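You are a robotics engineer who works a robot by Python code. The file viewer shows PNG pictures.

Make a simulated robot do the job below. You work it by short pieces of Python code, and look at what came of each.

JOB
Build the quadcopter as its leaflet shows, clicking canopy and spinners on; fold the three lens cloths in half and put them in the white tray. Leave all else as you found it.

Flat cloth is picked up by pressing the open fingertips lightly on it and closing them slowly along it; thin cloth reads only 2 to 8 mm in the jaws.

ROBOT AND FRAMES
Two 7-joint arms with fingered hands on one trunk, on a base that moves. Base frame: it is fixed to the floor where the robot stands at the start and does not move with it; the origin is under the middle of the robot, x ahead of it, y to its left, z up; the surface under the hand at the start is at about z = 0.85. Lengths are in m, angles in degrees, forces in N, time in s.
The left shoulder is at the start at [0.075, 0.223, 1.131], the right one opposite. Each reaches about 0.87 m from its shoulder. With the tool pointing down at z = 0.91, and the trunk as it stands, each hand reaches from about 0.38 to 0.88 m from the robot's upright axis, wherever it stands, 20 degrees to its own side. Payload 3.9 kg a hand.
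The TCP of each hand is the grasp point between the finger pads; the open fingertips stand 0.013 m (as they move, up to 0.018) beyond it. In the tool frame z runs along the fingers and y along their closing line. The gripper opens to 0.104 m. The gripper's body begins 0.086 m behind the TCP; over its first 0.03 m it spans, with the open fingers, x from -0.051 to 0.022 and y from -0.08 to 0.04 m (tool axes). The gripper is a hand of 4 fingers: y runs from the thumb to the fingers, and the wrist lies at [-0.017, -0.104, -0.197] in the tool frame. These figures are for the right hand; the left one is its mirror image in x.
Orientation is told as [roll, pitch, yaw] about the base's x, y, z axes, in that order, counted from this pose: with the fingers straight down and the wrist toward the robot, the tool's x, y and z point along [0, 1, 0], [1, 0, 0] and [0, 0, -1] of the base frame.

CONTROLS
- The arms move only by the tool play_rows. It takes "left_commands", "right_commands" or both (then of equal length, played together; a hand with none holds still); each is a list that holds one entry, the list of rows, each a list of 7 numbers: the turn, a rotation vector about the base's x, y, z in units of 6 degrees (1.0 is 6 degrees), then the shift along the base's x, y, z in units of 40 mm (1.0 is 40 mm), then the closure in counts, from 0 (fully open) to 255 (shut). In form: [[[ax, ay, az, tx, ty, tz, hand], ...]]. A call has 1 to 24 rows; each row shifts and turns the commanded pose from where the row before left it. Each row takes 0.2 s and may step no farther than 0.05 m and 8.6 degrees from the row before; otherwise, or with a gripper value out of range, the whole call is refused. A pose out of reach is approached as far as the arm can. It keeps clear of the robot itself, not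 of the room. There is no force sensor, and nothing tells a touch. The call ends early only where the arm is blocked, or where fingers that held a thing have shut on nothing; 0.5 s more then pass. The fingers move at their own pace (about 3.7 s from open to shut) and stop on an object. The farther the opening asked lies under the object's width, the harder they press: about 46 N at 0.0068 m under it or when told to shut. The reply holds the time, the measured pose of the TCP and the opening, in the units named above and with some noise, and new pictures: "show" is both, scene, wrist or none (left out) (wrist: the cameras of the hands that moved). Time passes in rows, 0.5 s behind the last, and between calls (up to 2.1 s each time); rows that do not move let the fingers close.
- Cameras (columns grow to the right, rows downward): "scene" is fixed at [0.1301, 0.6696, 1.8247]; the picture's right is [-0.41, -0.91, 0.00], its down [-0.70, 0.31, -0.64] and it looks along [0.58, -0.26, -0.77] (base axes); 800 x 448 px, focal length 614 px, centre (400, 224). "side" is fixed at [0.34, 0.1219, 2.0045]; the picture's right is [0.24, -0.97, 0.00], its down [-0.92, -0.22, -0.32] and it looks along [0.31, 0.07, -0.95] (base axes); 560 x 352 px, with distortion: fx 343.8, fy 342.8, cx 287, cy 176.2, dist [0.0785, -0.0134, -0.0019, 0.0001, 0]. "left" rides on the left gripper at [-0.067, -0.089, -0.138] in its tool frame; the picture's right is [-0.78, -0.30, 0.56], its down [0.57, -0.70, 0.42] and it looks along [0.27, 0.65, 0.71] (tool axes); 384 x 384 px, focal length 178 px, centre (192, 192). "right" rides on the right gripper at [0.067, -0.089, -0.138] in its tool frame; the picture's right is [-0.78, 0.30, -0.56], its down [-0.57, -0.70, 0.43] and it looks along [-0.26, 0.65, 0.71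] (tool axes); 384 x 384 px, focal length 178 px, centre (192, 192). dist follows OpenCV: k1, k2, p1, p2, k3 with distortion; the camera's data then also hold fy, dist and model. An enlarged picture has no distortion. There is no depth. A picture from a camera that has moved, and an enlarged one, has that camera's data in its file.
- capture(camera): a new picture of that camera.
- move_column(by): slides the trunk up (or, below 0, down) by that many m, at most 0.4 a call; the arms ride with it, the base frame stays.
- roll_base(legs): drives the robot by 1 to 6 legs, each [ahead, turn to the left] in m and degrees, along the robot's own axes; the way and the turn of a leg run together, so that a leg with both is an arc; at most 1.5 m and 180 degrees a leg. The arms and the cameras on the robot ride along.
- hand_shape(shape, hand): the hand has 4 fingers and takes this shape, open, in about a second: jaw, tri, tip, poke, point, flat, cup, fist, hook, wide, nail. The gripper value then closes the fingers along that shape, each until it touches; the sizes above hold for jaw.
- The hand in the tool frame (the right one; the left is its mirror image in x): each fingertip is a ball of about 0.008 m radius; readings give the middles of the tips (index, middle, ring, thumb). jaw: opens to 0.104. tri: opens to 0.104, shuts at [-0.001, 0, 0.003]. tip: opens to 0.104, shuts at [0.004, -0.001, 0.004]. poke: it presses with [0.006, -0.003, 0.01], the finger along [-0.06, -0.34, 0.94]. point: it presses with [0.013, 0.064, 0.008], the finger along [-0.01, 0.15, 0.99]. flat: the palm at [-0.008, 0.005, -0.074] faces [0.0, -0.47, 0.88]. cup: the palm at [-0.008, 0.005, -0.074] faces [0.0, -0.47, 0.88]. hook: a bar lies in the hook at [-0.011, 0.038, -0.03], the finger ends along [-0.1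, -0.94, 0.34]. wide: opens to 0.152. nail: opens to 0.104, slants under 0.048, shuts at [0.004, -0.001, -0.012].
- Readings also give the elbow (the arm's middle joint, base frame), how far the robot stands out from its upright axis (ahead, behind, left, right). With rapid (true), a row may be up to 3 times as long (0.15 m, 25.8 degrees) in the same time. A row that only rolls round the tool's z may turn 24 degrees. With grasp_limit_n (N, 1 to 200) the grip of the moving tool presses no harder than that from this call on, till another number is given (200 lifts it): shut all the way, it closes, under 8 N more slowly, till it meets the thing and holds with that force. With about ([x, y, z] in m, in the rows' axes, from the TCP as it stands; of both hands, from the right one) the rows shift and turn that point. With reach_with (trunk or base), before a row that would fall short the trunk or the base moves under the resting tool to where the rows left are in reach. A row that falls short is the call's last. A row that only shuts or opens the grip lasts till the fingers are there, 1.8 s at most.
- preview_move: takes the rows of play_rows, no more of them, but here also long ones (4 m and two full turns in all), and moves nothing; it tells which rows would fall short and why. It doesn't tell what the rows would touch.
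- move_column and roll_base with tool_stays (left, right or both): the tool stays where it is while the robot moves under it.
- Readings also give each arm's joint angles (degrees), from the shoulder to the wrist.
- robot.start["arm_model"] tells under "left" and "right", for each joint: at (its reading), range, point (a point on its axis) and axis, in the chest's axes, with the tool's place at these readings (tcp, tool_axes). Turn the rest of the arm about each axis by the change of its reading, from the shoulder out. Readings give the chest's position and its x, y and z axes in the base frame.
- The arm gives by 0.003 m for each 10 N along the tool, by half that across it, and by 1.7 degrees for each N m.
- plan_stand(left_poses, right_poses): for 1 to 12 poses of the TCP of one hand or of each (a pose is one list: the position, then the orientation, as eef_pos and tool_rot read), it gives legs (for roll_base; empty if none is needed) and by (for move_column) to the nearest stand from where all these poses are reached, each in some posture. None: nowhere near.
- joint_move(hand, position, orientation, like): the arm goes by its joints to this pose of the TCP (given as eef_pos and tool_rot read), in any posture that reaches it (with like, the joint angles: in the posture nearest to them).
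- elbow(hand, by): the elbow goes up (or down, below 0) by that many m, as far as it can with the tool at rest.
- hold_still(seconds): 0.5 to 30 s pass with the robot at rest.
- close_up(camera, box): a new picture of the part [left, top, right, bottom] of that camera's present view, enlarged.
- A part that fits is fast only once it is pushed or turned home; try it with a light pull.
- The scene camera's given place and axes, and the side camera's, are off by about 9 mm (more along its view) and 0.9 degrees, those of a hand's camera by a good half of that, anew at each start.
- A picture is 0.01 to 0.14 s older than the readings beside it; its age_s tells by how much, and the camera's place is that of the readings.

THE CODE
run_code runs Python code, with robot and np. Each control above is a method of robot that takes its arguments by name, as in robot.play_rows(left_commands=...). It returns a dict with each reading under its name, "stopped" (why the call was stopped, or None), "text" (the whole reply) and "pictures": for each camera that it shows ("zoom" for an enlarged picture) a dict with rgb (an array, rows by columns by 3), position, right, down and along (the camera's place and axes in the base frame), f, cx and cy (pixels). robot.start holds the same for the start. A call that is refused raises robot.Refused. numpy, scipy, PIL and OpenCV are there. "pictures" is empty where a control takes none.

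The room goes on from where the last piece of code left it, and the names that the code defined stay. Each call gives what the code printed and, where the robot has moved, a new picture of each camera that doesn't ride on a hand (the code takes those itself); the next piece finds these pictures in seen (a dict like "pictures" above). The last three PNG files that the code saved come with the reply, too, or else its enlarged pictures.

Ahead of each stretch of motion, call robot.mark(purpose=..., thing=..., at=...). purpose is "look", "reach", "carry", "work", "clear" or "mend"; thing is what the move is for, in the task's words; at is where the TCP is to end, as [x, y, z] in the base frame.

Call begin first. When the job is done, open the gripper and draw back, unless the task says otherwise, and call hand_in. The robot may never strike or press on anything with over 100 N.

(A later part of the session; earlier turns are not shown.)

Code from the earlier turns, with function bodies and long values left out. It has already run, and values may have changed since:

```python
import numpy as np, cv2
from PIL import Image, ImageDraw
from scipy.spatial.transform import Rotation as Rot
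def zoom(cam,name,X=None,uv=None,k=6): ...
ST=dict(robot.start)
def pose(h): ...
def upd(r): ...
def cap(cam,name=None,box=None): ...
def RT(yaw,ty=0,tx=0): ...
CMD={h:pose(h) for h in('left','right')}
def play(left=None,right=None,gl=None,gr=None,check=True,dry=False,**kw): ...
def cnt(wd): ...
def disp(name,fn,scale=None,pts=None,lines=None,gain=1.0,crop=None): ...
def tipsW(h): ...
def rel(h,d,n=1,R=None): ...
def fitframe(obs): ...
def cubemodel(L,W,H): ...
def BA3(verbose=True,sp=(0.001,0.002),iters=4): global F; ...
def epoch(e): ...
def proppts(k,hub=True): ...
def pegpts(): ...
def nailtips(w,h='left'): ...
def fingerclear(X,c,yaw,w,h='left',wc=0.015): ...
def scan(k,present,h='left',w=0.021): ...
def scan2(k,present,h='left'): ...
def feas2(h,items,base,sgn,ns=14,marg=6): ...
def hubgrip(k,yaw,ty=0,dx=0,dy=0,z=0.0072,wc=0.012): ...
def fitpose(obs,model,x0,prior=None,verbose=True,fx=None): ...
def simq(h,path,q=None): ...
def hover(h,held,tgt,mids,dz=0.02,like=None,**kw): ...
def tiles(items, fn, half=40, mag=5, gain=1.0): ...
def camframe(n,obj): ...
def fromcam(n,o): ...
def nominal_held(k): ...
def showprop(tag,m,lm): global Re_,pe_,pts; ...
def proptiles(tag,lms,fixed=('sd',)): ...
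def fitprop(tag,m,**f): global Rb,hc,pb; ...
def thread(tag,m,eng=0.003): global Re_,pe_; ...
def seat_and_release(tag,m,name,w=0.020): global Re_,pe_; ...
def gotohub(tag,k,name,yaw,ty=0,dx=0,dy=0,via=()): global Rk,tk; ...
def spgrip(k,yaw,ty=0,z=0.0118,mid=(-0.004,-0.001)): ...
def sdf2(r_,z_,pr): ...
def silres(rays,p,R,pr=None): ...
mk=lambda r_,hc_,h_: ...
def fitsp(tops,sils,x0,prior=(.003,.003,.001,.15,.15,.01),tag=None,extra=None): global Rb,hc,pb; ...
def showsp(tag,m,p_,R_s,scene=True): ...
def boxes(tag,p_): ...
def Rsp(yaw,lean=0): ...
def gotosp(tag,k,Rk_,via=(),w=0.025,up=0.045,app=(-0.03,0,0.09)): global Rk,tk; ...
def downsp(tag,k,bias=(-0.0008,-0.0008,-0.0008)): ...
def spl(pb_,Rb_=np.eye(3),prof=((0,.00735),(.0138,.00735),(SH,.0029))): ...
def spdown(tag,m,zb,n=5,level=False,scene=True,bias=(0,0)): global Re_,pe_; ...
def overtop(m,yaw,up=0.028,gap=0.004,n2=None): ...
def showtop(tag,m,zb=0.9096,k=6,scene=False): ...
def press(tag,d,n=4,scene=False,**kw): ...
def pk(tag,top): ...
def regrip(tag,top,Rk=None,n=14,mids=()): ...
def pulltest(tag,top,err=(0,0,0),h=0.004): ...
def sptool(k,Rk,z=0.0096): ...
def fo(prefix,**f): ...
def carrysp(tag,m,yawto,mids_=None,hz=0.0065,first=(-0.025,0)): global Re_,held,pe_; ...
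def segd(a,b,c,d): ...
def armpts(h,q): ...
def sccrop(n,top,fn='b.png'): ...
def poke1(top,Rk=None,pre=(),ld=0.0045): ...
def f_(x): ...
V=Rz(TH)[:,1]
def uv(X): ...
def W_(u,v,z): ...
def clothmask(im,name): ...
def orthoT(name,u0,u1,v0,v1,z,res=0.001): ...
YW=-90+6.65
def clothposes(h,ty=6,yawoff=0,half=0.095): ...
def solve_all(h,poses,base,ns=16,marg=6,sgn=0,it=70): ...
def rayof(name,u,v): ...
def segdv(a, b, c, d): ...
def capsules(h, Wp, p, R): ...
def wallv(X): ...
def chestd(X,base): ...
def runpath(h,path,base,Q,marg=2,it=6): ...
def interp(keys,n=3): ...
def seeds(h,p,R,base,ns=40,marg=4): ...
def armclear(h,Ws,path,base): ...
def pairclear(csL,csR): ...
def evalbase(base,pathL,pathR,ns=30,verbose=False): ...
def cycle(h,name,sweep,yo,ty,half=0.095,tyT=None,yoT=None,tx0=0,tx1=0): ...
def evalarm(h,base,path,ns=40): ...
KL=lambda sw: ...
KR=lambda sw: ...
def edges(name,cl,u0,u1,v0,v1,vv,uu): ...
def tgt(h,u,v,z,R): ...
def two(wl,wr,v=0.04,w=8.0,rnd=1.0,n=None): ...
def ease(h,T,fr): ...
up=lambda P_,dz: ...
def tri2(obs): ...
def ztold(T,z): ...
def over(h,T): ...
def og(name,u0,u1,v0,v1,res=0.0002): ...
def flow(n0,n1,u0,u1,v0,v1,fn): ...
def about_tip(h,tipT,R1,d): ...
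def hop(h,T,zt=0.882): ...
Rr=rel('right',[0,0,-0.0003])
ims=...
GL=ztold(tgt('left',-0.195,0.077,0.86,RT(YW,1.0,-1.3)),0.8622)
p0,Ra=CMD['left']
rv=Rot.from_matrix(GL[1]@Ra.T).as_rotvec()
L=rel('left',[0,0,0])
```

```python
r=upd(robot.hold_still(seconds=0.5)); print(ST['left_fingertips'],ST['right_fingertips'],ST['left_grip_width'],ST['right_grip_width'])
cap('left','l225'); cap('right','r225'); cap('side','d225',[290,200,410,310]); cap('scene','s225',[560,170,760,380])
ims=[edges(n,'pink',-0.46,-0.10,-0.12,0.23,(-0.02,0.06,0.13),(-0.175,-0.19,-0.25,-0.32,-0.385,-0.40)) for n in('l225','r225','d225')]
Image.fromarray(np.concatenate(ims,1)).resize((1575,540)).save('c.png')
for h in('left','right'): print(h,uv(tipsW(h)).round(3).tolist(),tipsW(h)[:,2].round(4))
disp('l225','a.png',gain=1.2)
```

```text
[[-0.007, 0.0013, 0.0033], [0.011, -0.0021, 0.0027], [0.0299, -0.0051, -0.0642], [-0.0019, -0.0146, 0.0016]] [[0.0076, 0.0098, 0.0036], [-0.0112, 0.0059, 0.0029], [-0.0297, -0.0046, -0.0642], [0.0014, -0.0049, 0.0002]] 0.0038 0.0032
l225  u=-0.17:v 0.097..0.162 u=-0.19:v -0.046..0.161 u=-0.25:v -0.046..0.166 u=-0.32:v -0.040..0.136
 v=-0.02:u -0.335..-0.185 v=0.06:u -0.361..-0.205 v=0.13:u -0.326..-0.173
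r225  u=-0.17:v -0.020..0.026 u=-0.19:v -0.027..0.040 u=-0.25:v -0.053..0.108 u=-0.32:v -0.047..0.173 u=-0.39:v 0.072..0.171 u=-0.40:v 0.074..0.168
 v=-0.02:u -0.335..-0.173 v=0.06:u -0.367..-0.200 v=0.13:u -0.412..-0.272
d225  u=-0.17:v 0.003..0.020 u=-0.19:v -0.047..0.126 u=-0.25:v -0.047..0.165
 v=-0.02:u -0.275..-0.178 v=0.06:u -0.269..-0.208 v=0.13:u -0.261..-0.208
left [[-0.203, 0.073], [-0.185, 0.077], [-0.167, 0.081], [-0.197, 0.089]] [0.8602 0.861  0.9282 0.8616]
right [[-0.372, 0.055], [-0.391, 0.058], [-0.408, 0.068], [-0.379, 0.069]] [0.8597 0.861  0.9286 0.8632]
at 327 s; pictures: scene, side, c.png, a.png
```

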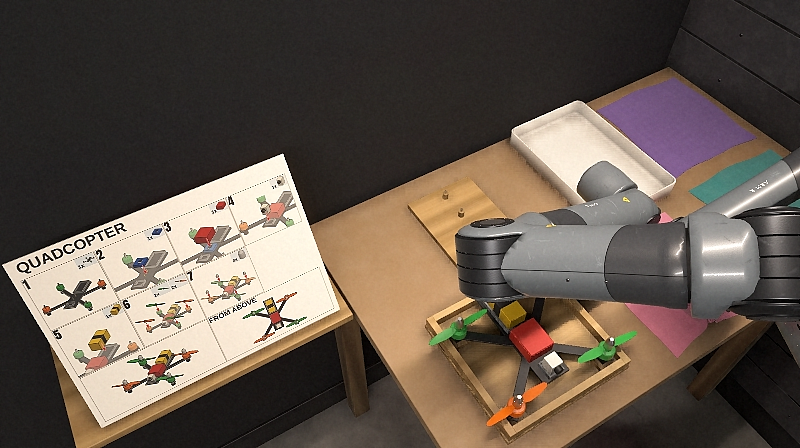

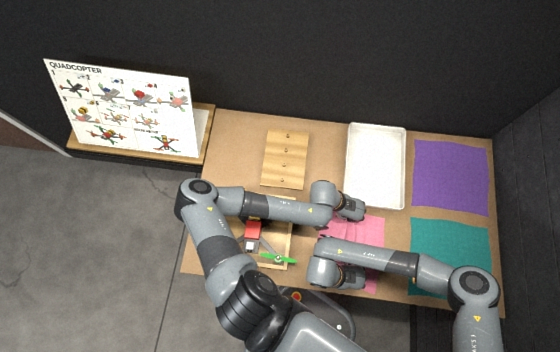

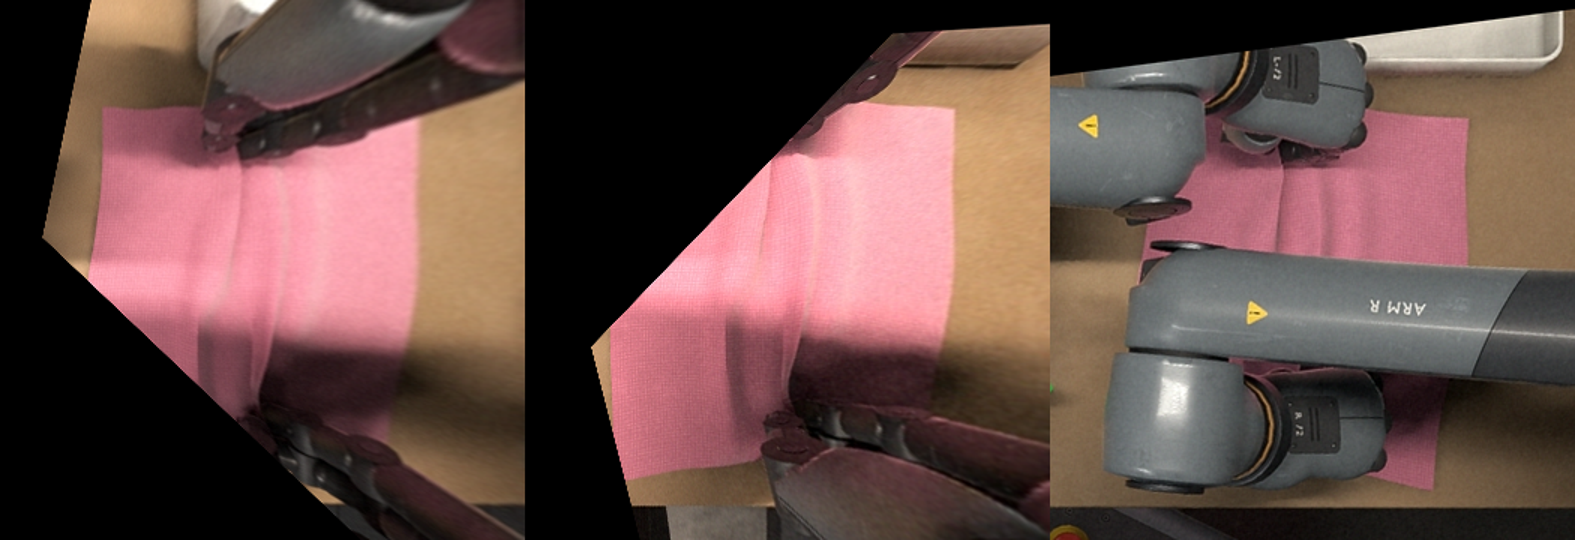

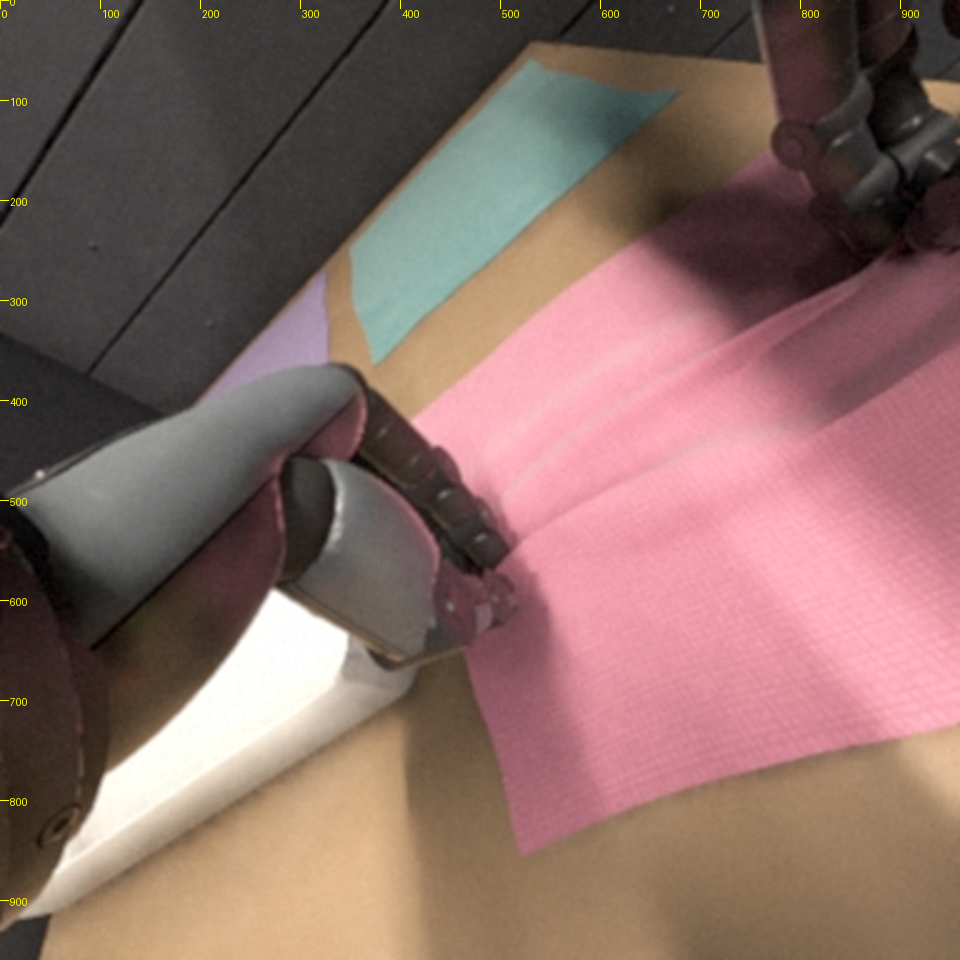

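```python
GL=ztold(tgt('left',-0.196,0.048,0.86,RT(YW,1.2,-0.5)),0.8612)
robot.mark(purpose='mend',thing='pink lens cloth',at=[float(x) for x in GL[0]])
p0,Ra=CMD['left']
g=cnt(0.028)
r=play(left=[(p0+[0,0,0.004],Ra),(p0+[0,0,0.005],Ra),(p0+[0,0,0.005],Ra),(p0+[0,0,0.010],Ra),(p0+[0,0,0.020],Ra),(p0+[0,0,0.026]-0.006*V,Ra),(np.r_[GL[0][:2],p0[2]+0.026]+0.012*V,GL[1]),(np.r_[GL[0][:2],p0[2]+0.020],GL[1])],gl=[255,255,g,g,g,g,g,g],grasp_limit_n=40)
print(ST['left_fingertips'],ST['clock'],uv(tipsW('left')).round(3).tolist())
cap('left','l226'); cap('right','r226'); cap('side','d226',[290,200,410,310])
ims=[edges(n,'pink',-0.46,-0.10,-0.12,0.23,(-0.02,0.06,0.13),(-0.175,-0.19,-0.25,-0.32,-0.385,-0.40)) for n in('l226','r226','d226')]
Image.fromarray(np.concatenate(ims,1)).resize((1575,540)).save('c.png')
zoom('left','l227',X=pose('left')[0]-[0,0,0.02],k=2.0); disp('l227','a.png',gain=1.5); cap('right','r227',[0,20,128,148]); disp('r227','b.png',gain=1.2)
```

```text
left pos [0.6274, -0.054, 0.882] rot [0.6, -1.0, -82.9] w 0.0286 elb [0.507, 0.366, 1.1879] q [30.3, 63.9, -65.4, 120.4, 52.4, -35.8, 1.0]
   lag mm [-0.4 -1.  -0.2] deg [-0.02 -0.1  -0.23] tips [-0.0092, 0.0217, 0.0037] [-0.0003, -0.0228, 0.0023]
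[[-0.0092, 0.0217, 0.0037], [0.0108, 0.0219, 0.0042], [0.0298, -0.0069, -0.0538], [-0.0003, -0.0228, 0.0023]] 330.2 [[-0.206, 0.025], [-0.186, 0.025], [-0.168, 0.054], [-0.197, 0.07]]
l226  u=-0.17:v 0.070..0.151 u=-0.19:v 0.040..0.152 u=-0.25:v -0.040..0.162 u=-0.32:v -0.038..0.113
 v=-0.02:u -0.333..-0.200 v=0.06:u -0.351..-0.208 v=0.13:u -0.304..-0.173
r226  u=-0.17:v -0.043..0.036 u=-0.19:v -0.044..0.051 u=-0.25:v -0.047..0.109 u=-0.32:v -0.044..0.171 u=-0.39:v 0.084..0.171 u=-0.40:v 0.074..0.168
 v=-0.02:u -0.333..-0.179 v=0.06:u -0.351..-0.204 v=0.13:u -0.411..-0.272
d226  u=-0.17:v -0.037..-0.026 u=-0.19:v -0.038..-0.017 u=-0.25:v -0.041..0.162
 v=-0.02:u -0.274..-0.181 v=0.06:u -0.269..-0.210 v=0.13:u -0.260..-0.247
at 330 s; pictures: scene, side, c.png, a.png, b.png
```

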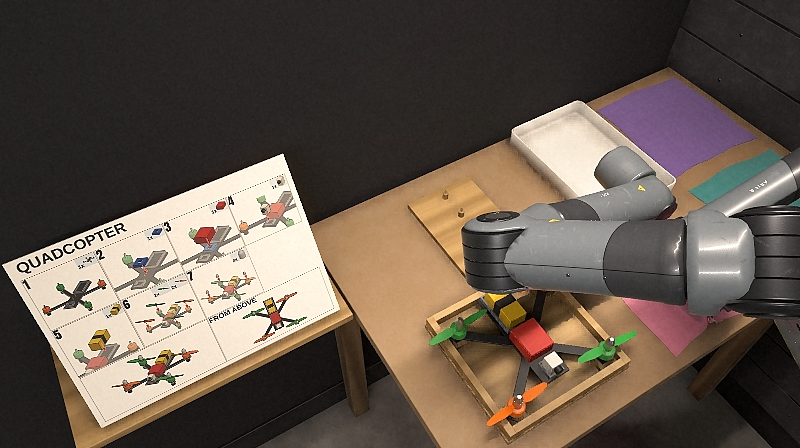

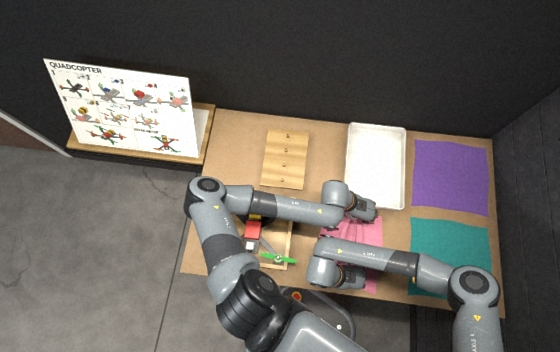

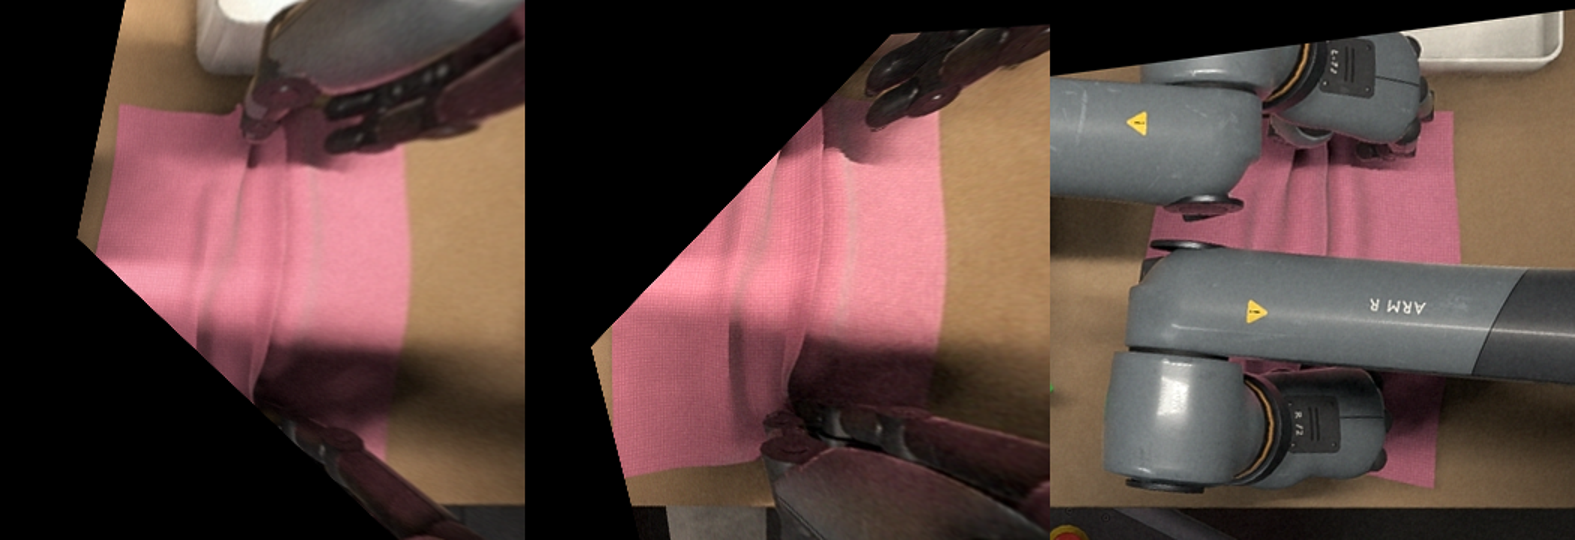

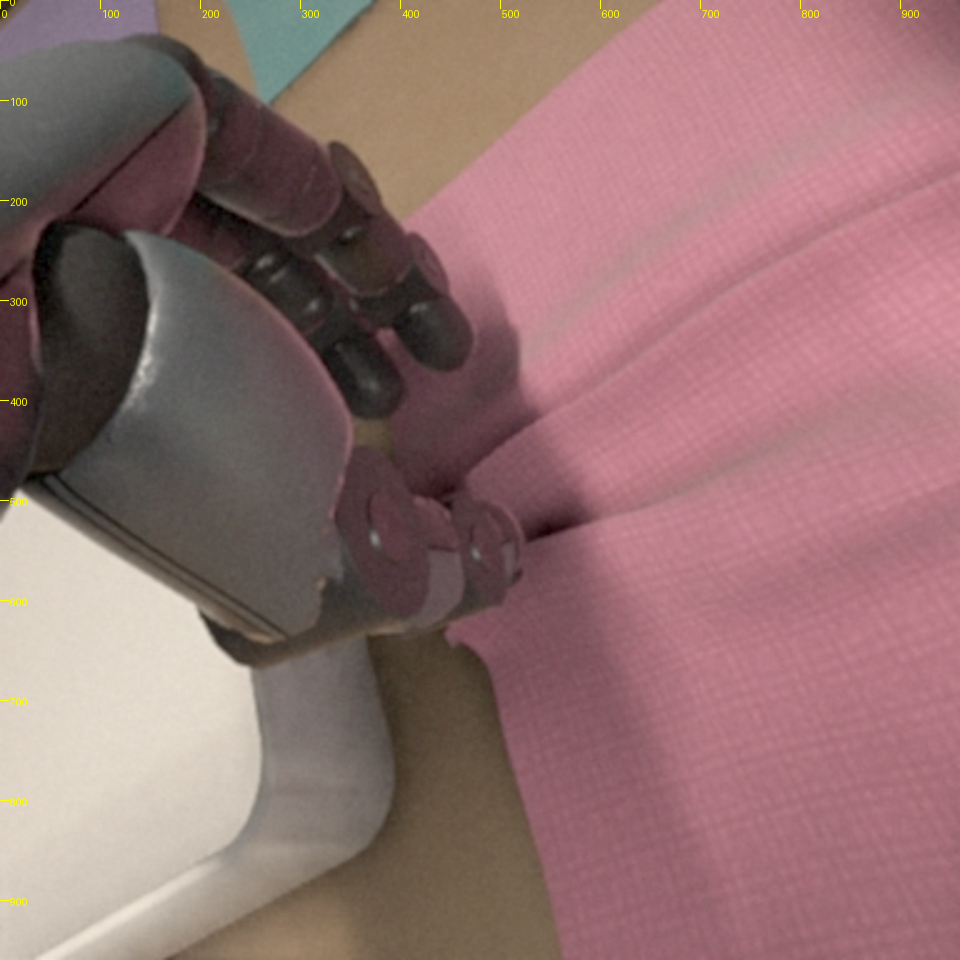

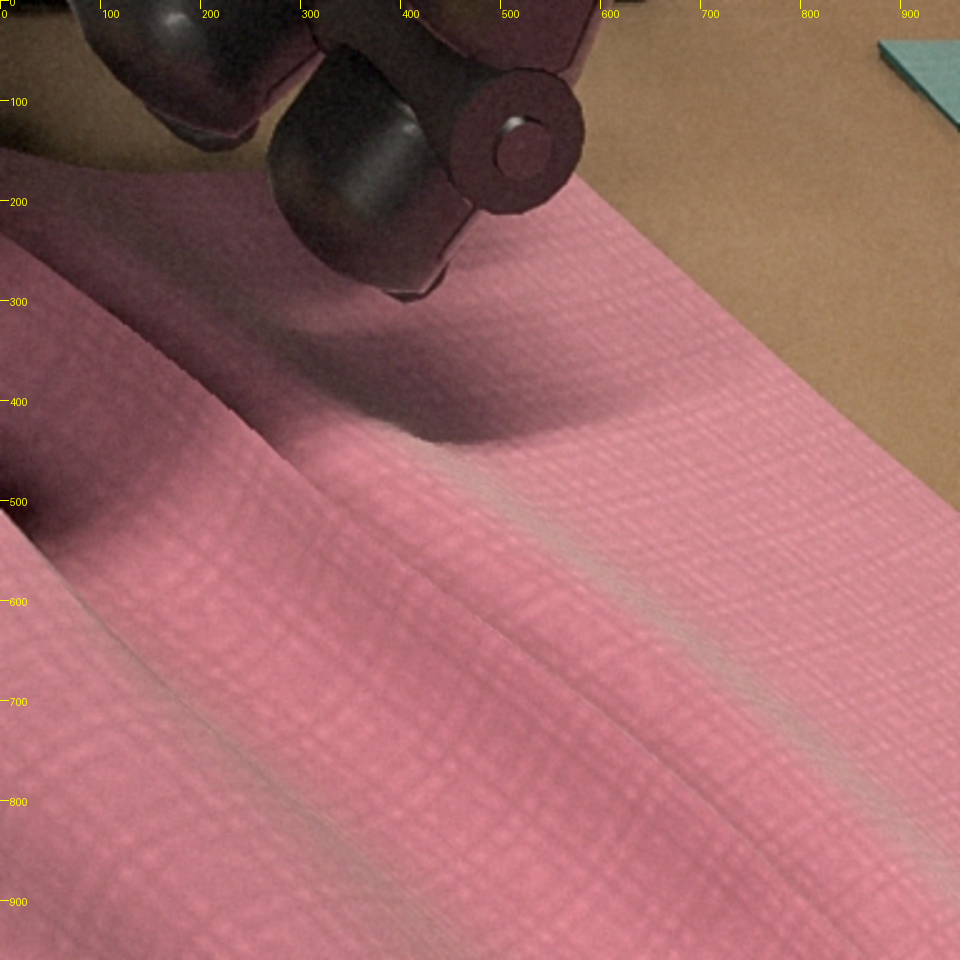

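```python
GL=ztold(tgt('left',-0.198,0.045,0.86,RT(YW,1.2,-0.5)),0.8625)
robot.mark(purpose='work',thing='pink lens cloth',at=[float(x) for x in GL[0]])
g=cnt(0.019)
L=[(GL[0]+[0,0,dz],GL[1]) for dz in(0.019,0.017,0.011,0.005,0.001,0,0)]
r=play(left=L,gl=[g]*6+[255],grasp_limit_n=18)
print(ST['left_fingertips'],ST['clock'],uv(tipsW('left')).round(3).tolist())
cap('left','l228'); cap('right','r228'); cap('side','d228',[290,200,410,310])
ims=[edges(n,'pink',-0.46,-0.10,-0.12,0.23,(-0.02,0.06,0.13),(-0.175,-0.19,-0.25,-0.32,-0.385,-0.40)) for n in('l228','r228','d228')]
Image.fromarray(np.concatenate(ims,1)).resize((1575,540)).save('c.png')
zoom('left','l229',X=pose('left')[0],k=2.0); disp('l229','a.png',gain=1.5); cap('right','r229',[0,20,128,148]); disp('r229','b.png',gain=1.2)
```

```text
left pos [0.6259, -0.0579, 0.8637] rot [0.7, -1.1, -82.9] w 0.0 elb [0.505, 0.36, 1.1758] q [29.3, 61.5, -66.3, 117.6, 50.4, -34.6, 0.6]
   lag mm [-0.1 -1.7  1.2] deg [-0.11 -0.27 -0.16] tips [-0.0076, 0.0094, 0.0032] [-0.0001, 0.0007, 0.0007]
[[-0.0076, 0.0094, 0.0032], [0.0102, -0.0021, 0.0019], [0.0294, -0.0071, -0.0599], [-0.0001, 0.0007, 0.0007]] 333.7 [[-0.206, 0.034], [-0.188, 0.045], [-0.171, 0.051], [-0.199, 0.042]]
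l228  u=-0.17:v 0.062..0.150 u=-0.19:v 0.059..0.152 u=-0.25:v -0.036..0.162 u=-0.32:v -0.036..0.108
 v=-0.02:u -0.334..-0.201 v=0.06:u -0.357..-0.182 v=0.13:u -0.299..-0.173
r228  u=-0.19:v -0.034..-0.014 u=-0.25:v -0.043..0.109 u=-0.32:v -0.041..0.172 u=-0.39:v 0.077..0.171 u=-0.40:v 0.074..0.168
 v=-0.02:u -0.333..-0.184 v=0.06:u -0.353..-0.199 v=0.13:u -0.411..-0.272
d228  u=-0.17:v -0.028..-0.017 u=-0.19:v -0.029..0.075 u=-0.25:v -0.037..0.162
 v=-0.02:u -0.274..-0.173 v=0.06:u -0.269..-0.215 v=0.13:u -0.261..-0.254
at 334 s; pictures: scene, side, c.png, a.png, b.png
```

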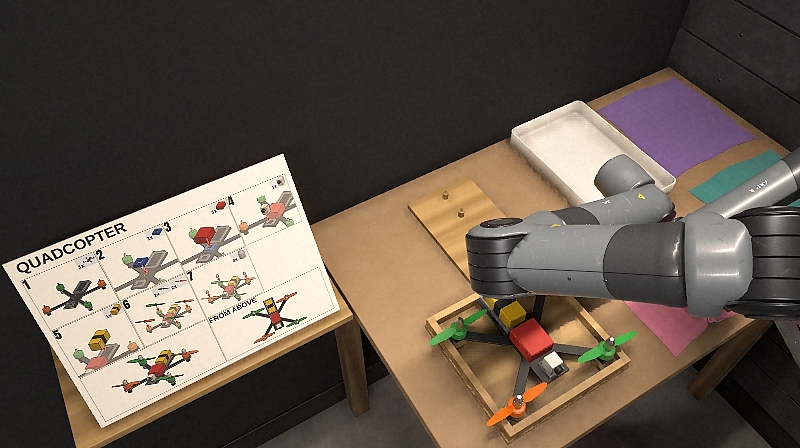

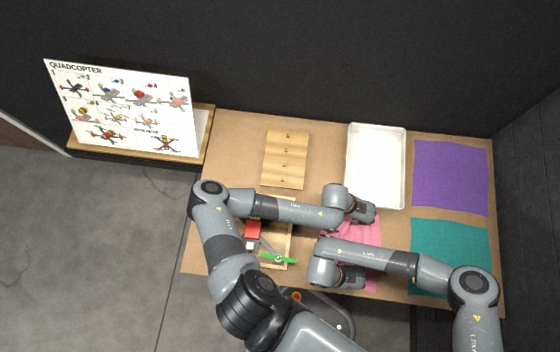

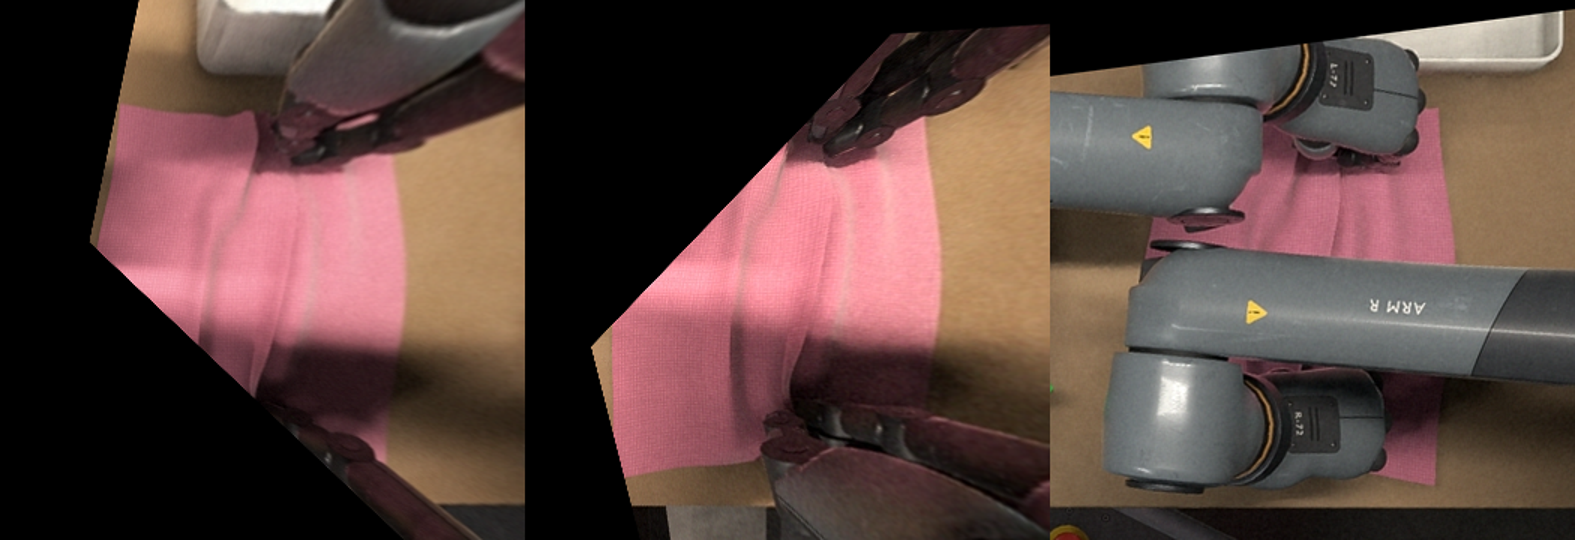

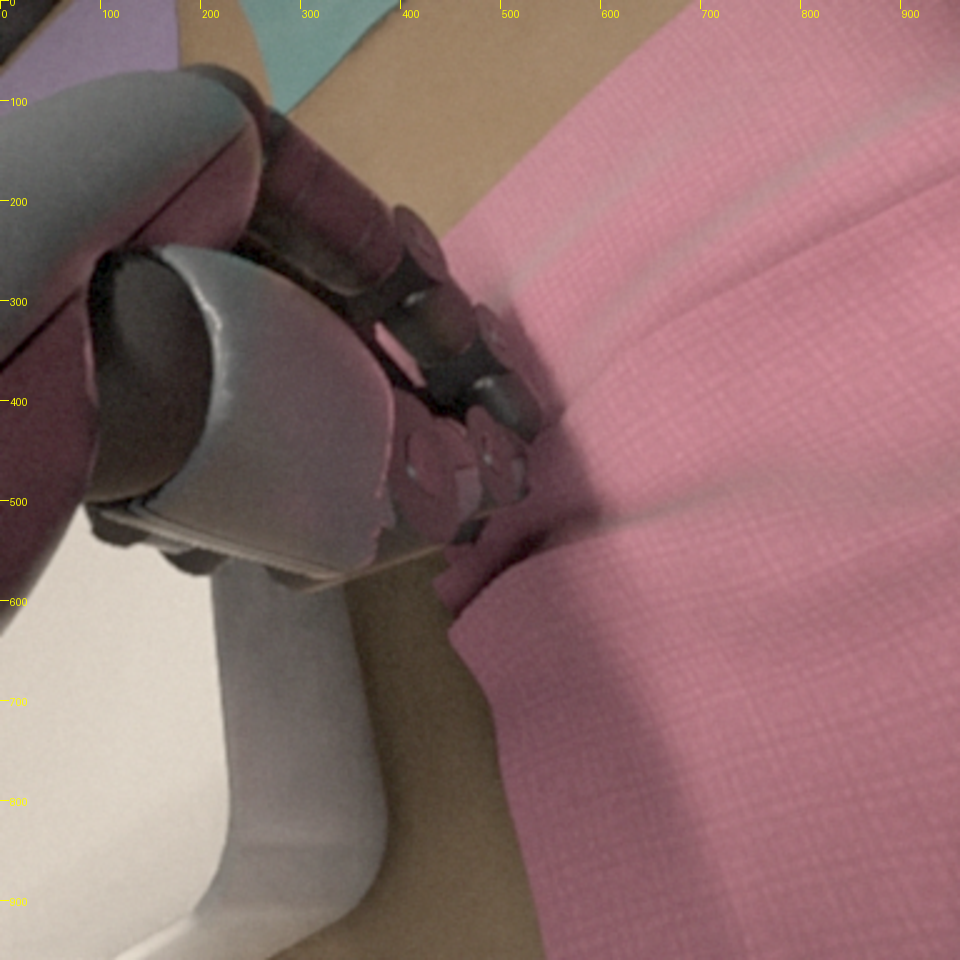

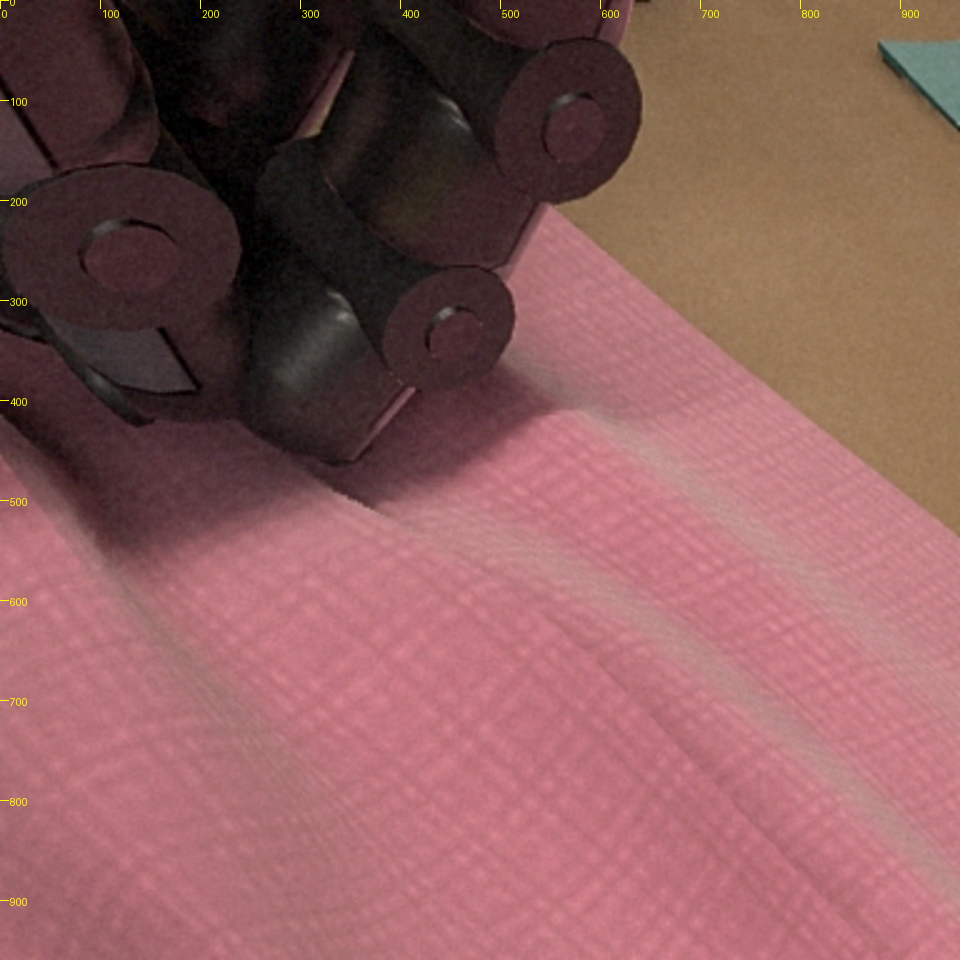

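```python
GL=ztold(tgt('left',-0.198,0.058,0.86,RT(YW,1.0,-1.2)),0.8616); GRt=ztold(tgt('right',-0.382,0.081,0.86,RT(YW+3,-1.5,-1.0)),0.8606)
robot.mark(purpose='mend',thing='pink lens cloth',at=[float(x) for x in GL[0]])
def hop2(h,T,prof):
    p0,Ra=CMD[h]; rv=Rot.from_matrix(T[1]@Ra.T).as_rotvec(); out=[]
    for s,dz in prof:
        p=p0+s*(T[0]-p0); p[2]=T[0][2]+dz; out.append((p,Rot.from_rotvec(s*rv).as_matrix()@Ra))
    return out
g=cnt(0.050)
pl=[(0,0.006),(0,0.013),(0,0.02),(0.2,0.024),(0.5,0.025),(0.8,0.025),(1,0.025),(1,0.025),(1,0.022),(1,0.016),(1,0.009),(1,0.003),(1,0)]
pr=[(0,0.003),(0,0.004),(0.05,0.005),(0.15,0.007),(0.3,0.012),(0.5,0.017),(0.7,0.018),(0.9,0.018),(1,0.017),(1,0.014),(1,0.008),(1,0.003),(1,0)]
r=play(left=hop2('left',GL,pl),right=hop2('right',GRt,pr),gl=[255,255]+[g]*11,gr=g,grasp_limit_n=25)
print(ST['left_fingertips'],ST['right_fingertips'],ST['clock'])
for h in('left','right'): print(h,uv(tipsW(h)).round(3).tolist(),tipsW(h)[:,2].round(4))
cap('left','l230'); cap('right','r230'); cap('side','d230',[290,200,410,310])
ims=[edges(n,'pink',-0.46,-0.10,-0.12,0.23,(-0.02,0.06,0.13),(-0.175,-0.19,-0.25,-0.32,-0.385,-0.40)) for n in('l230','r230','d230')]
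Image.fromarray(np.concatenate(ims,1)).resize((1575,540)).save('c.png')
zoom('left','l231',X=pose('left')[0],k=2.0); disp('l231','a.png',gain=1.5); zoom('right','r231',X=pose('right')[0],k=2.0); disp('r231','b.png',gain=1.5)
```

```text
left pos [0.6249, -0.0442, 0.8645] rot [0.5, -1.3, -82.9] w 0.0494 elb [0.5, 0.369, 1.183] q [28.4, 63.9, -65.9, 118.9, 51.9, -33.4, -0.7]
   lag mm [ 0.2 -1.1  2.9] deg [ 0.39 -0.21 -0.2 ] tips [-0.0102, 0.0326, 0.0047] [0.0002, -0.0343, 0.0026]
right pos [0.4395, -0.041, 0.8636] rot [-1.5, -0.2, -80.0] w 0.0491 elb [0.4491, -0.241, 1.218] q [76.7, 0.3, -103.1, 89.3, -113.1, 101.7, -9.0]
   lag mm [0.9 1.  3. ] deg [0.58 0.08 0.08] tips [0.0088, 0.0335, 0.0045] [-0.0002, -0.034, 0.0032]
[[-0.0102, 0.0326, 0.0047], [0.0114, 0.0331, 0.0042], [0.0299, -0.0067, -0.0547], [0.0002, -0.0343, 0.0026]] [[0.0088, 0.0335, 0.0045], [-0.0109, 0.0331, 0.0033], [-0.0297, -0.0069, -0.0537], [-0.0002, -0.034, 0.0032]] 336.8
left [[-0.208, 0.024], [-0.187, 0.024], [-0.169, 0.064], [-0.198, 0.091]] [0.8587 0.8597 0.9184 0.8601]
right [[-0.37, 0.049], [-0.39, 0.048], [-0.409, 0.088], [-0.383, 0.116]] [0.8585 0.8602 0.9173 0.8595]
l230  u=-0.17:v 0.097..0.153 u=-0.19:v 0.045..0.154 u=-0.25:v -0.038..0.161 u=-0.32:v -0.041..0.121
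 v=-0.02:u -0.333..-0.204 v=0.06:u -0.331..-0.183 v=0.13:u -0.312..-0.175
r230  u=-0.17:v 0.037..0.053 u=-0.19:v -0.036..0.068 u=-0.25:v -0.046..0.126 u=-0.32:v -0.048..0.169 u=-0.39:v 0.123..0.166 u=-0.40:v 0.119..0.167
 v=-0.02:u -0.332..-0.196 v=0.06:u -0.328..-0.182 v=0.13:u -0.414..-0.255
d230  u=-0.17:v -0.027..-0.018 u=-0.19:v -0.029..-0.005 u=-0.25:v -0.039..0.161
 v=-0.02:u -0.272..-0.173 v=0.06:u -0.271..-0.210 v=0.13:u -0.267..-0.248
at 337 s; pictures: scene, side, c.png, a.png, b.png
```

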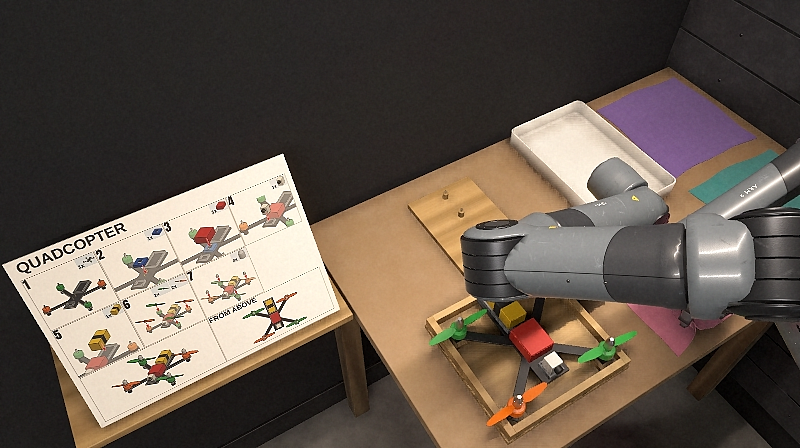

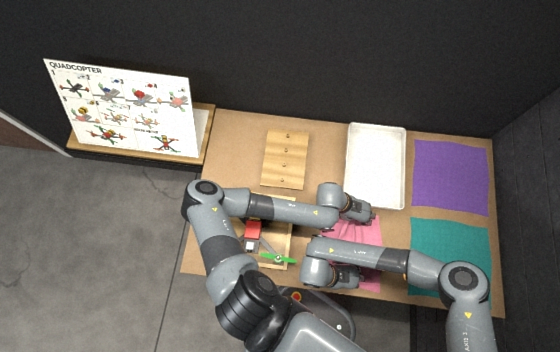

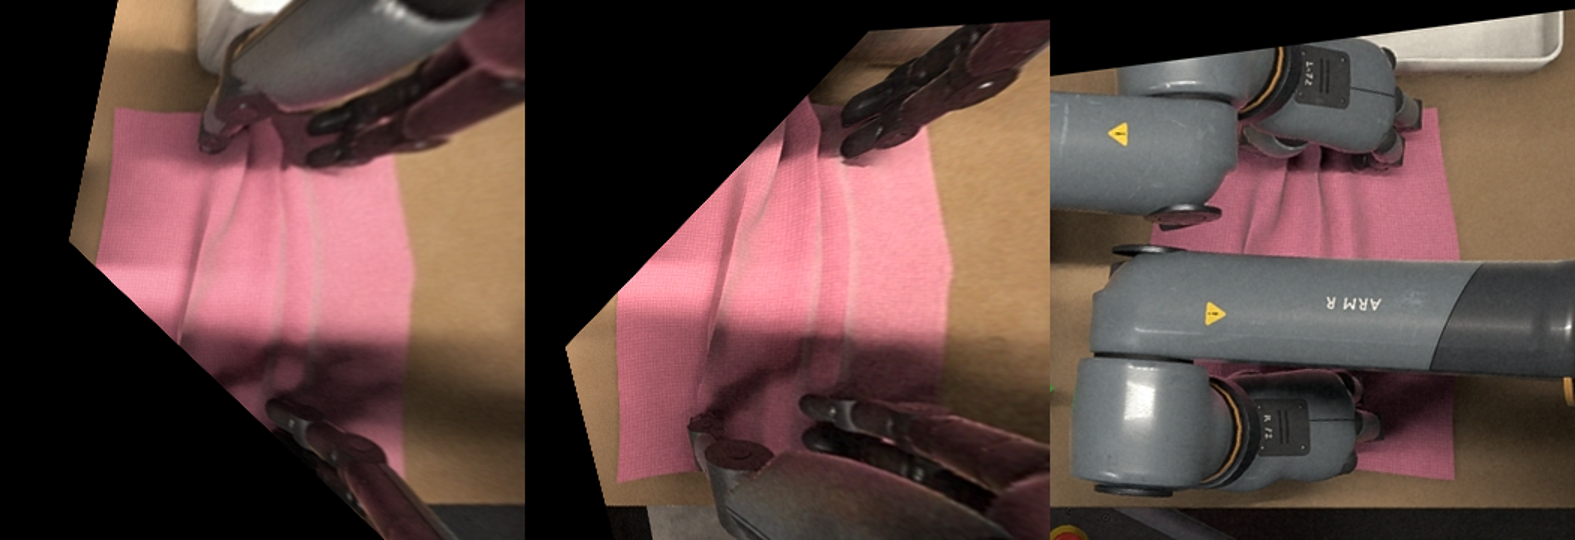

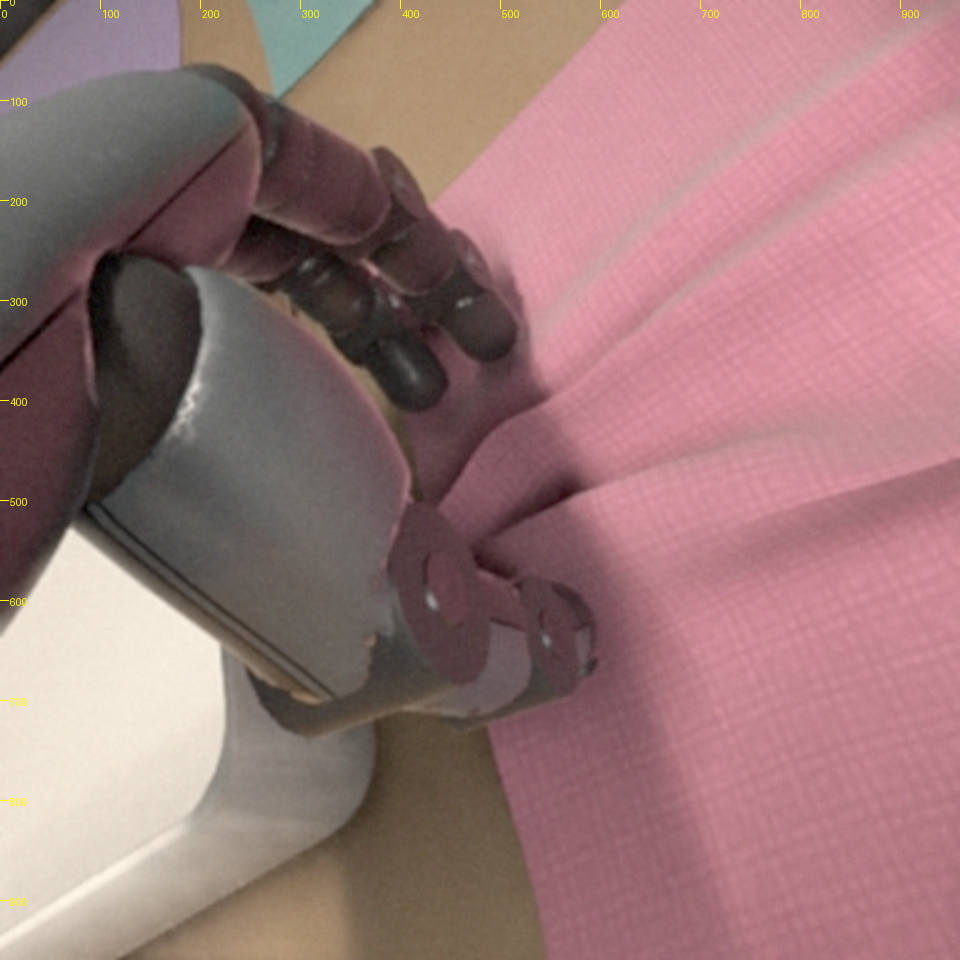

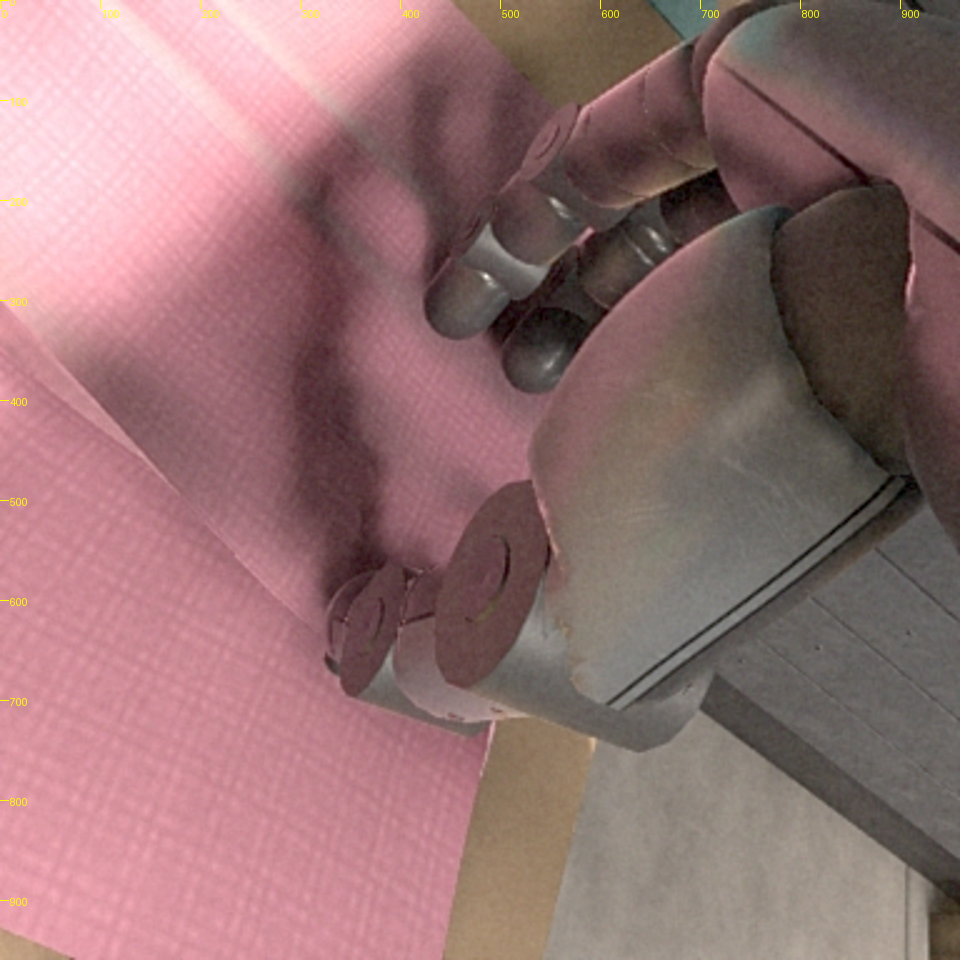

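```python
robot.mark(purpose='work',thing='pink lens cloth',at=[float(x) for x in CMD['left'][0]])
r=play(left=rel('left',[0,0,0],4),right=rel('right',[0,0,0],4),gl=255,gr=255,grasp_limit_n=18)
print(ST['left_fingertips'],ST['right_fingertips'],ST['clock'])
for h in('left','right'): print(h,uv(tipsW(h)).round(3).tolist(),tipsW(h)[:,2].round(4))
cap('left','l232'); cap('right','r232'); cap('side','d232',[290,200,410,310])
ims=[edges(n,'pink',-0.46,-0.10,-0.12,0.23,(0.0,0.06,0.12),(-0.175,-0.19,-0.25,-0.32,-0.385,-0.40)) for n in('l232','r232','d232')]
Image.fromarray(np.concatenate(ims,1)).resize((1575,540)).save('c.png')
zoom('left','l233',X=pose('left')[0],k=2.0); disp('l233','a.png',gain=1.5); zoom('right','r233',X=pose('right')[0],k=2.0); disp('r233','b.png',gain=1.5)
```

```text
left pos [0.6245, -0.0453, 0.8644] rot [0.4, -1.9, -83.0] w 0.0027 elb [0.5001, 0.37, 1.183] q [28.2, 64.0, -65.9, 118.9, 52.1, -32.7, -1.0]
   lag mm [-0.2 -2.2  2.8] deg [-0.21 -0.19 -0.3 ] tips [-0.0074, 0.0028, 0.0033] [-0.0009, -0.0161, 0.0015]
right pos [0.4395, -0.042, 0.863] rot [-1.4, -0.6, -80.0] w 0.0073 elb [0.449, -0.24, 1.218] q [76.7, 0.0, -103.3, 89.2, -113.1, 101.9, -8.9]
   lag mm [ 0.9 -0.   2.4] deg [ 0.2  -0.09  0.08] tips [0.0068, 0.0063, 0.0021] [0.001, -0.0147, 0.0012]
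[[-0.0074, 0.0028, 0.0033], [0.0115, -0.0001, 0.0028], [0.0303, -0.0059, -0.0627], [-0.0009, -0.0161, 0.0015]] [[0.0068, 0.0063, 0.0021], [-0.0113, -0.0004, 0.0021], [-0.0299, -0.0055, -0.0629], [0.001, -0.0147, 0.0012]] 339.7
left [[-0.206, 0.053], [-0.187, 0.056], [-0.169, 0.063], [-0.199, 0.072]] [0.8597 0.8605 0.9262 0.8611]
right [[-0.374, 0.075], [-0.392, 0.081], [-0.41, 0.086], [-0.381, 0.096]] [0.8602 0.8605 0.9259 0.8609]
l232  u=-0.17:v 0.130..0.132 u=-0.19:v 0.068..0.134 u=-0.25:v -0.009..0.144 u=-0.32:v -0.013..0.121
 v=0.00:u -0.330..-0.200 v=0.06:u -0.328..-0.203 v=0.12:u -0.321..-0.177
r232  u=-0.19:v -0.005..0.049 u=-0.25:v -0.016..0.125 u=-0.32:v -0.020..0.150 u=-0.39:v 0.100..0.146 u=-0.40:v 0.101..0.149
 v=0.00:u -0.330..-0.182 v=0.06:u -0.325..-0.197 v=0.12:u -0.412..-0.245
d232  u=-0.19:v 0.097..0.106 u=-0.25:v -0.010..0.136
 v=0.00:u -0.272..-0.198 v=0.06:u -0.271..-0.213 v=0.12:u -0.269..-0.226
at 340 s; pictures: scene, side, c.png, a.png, b.png
```

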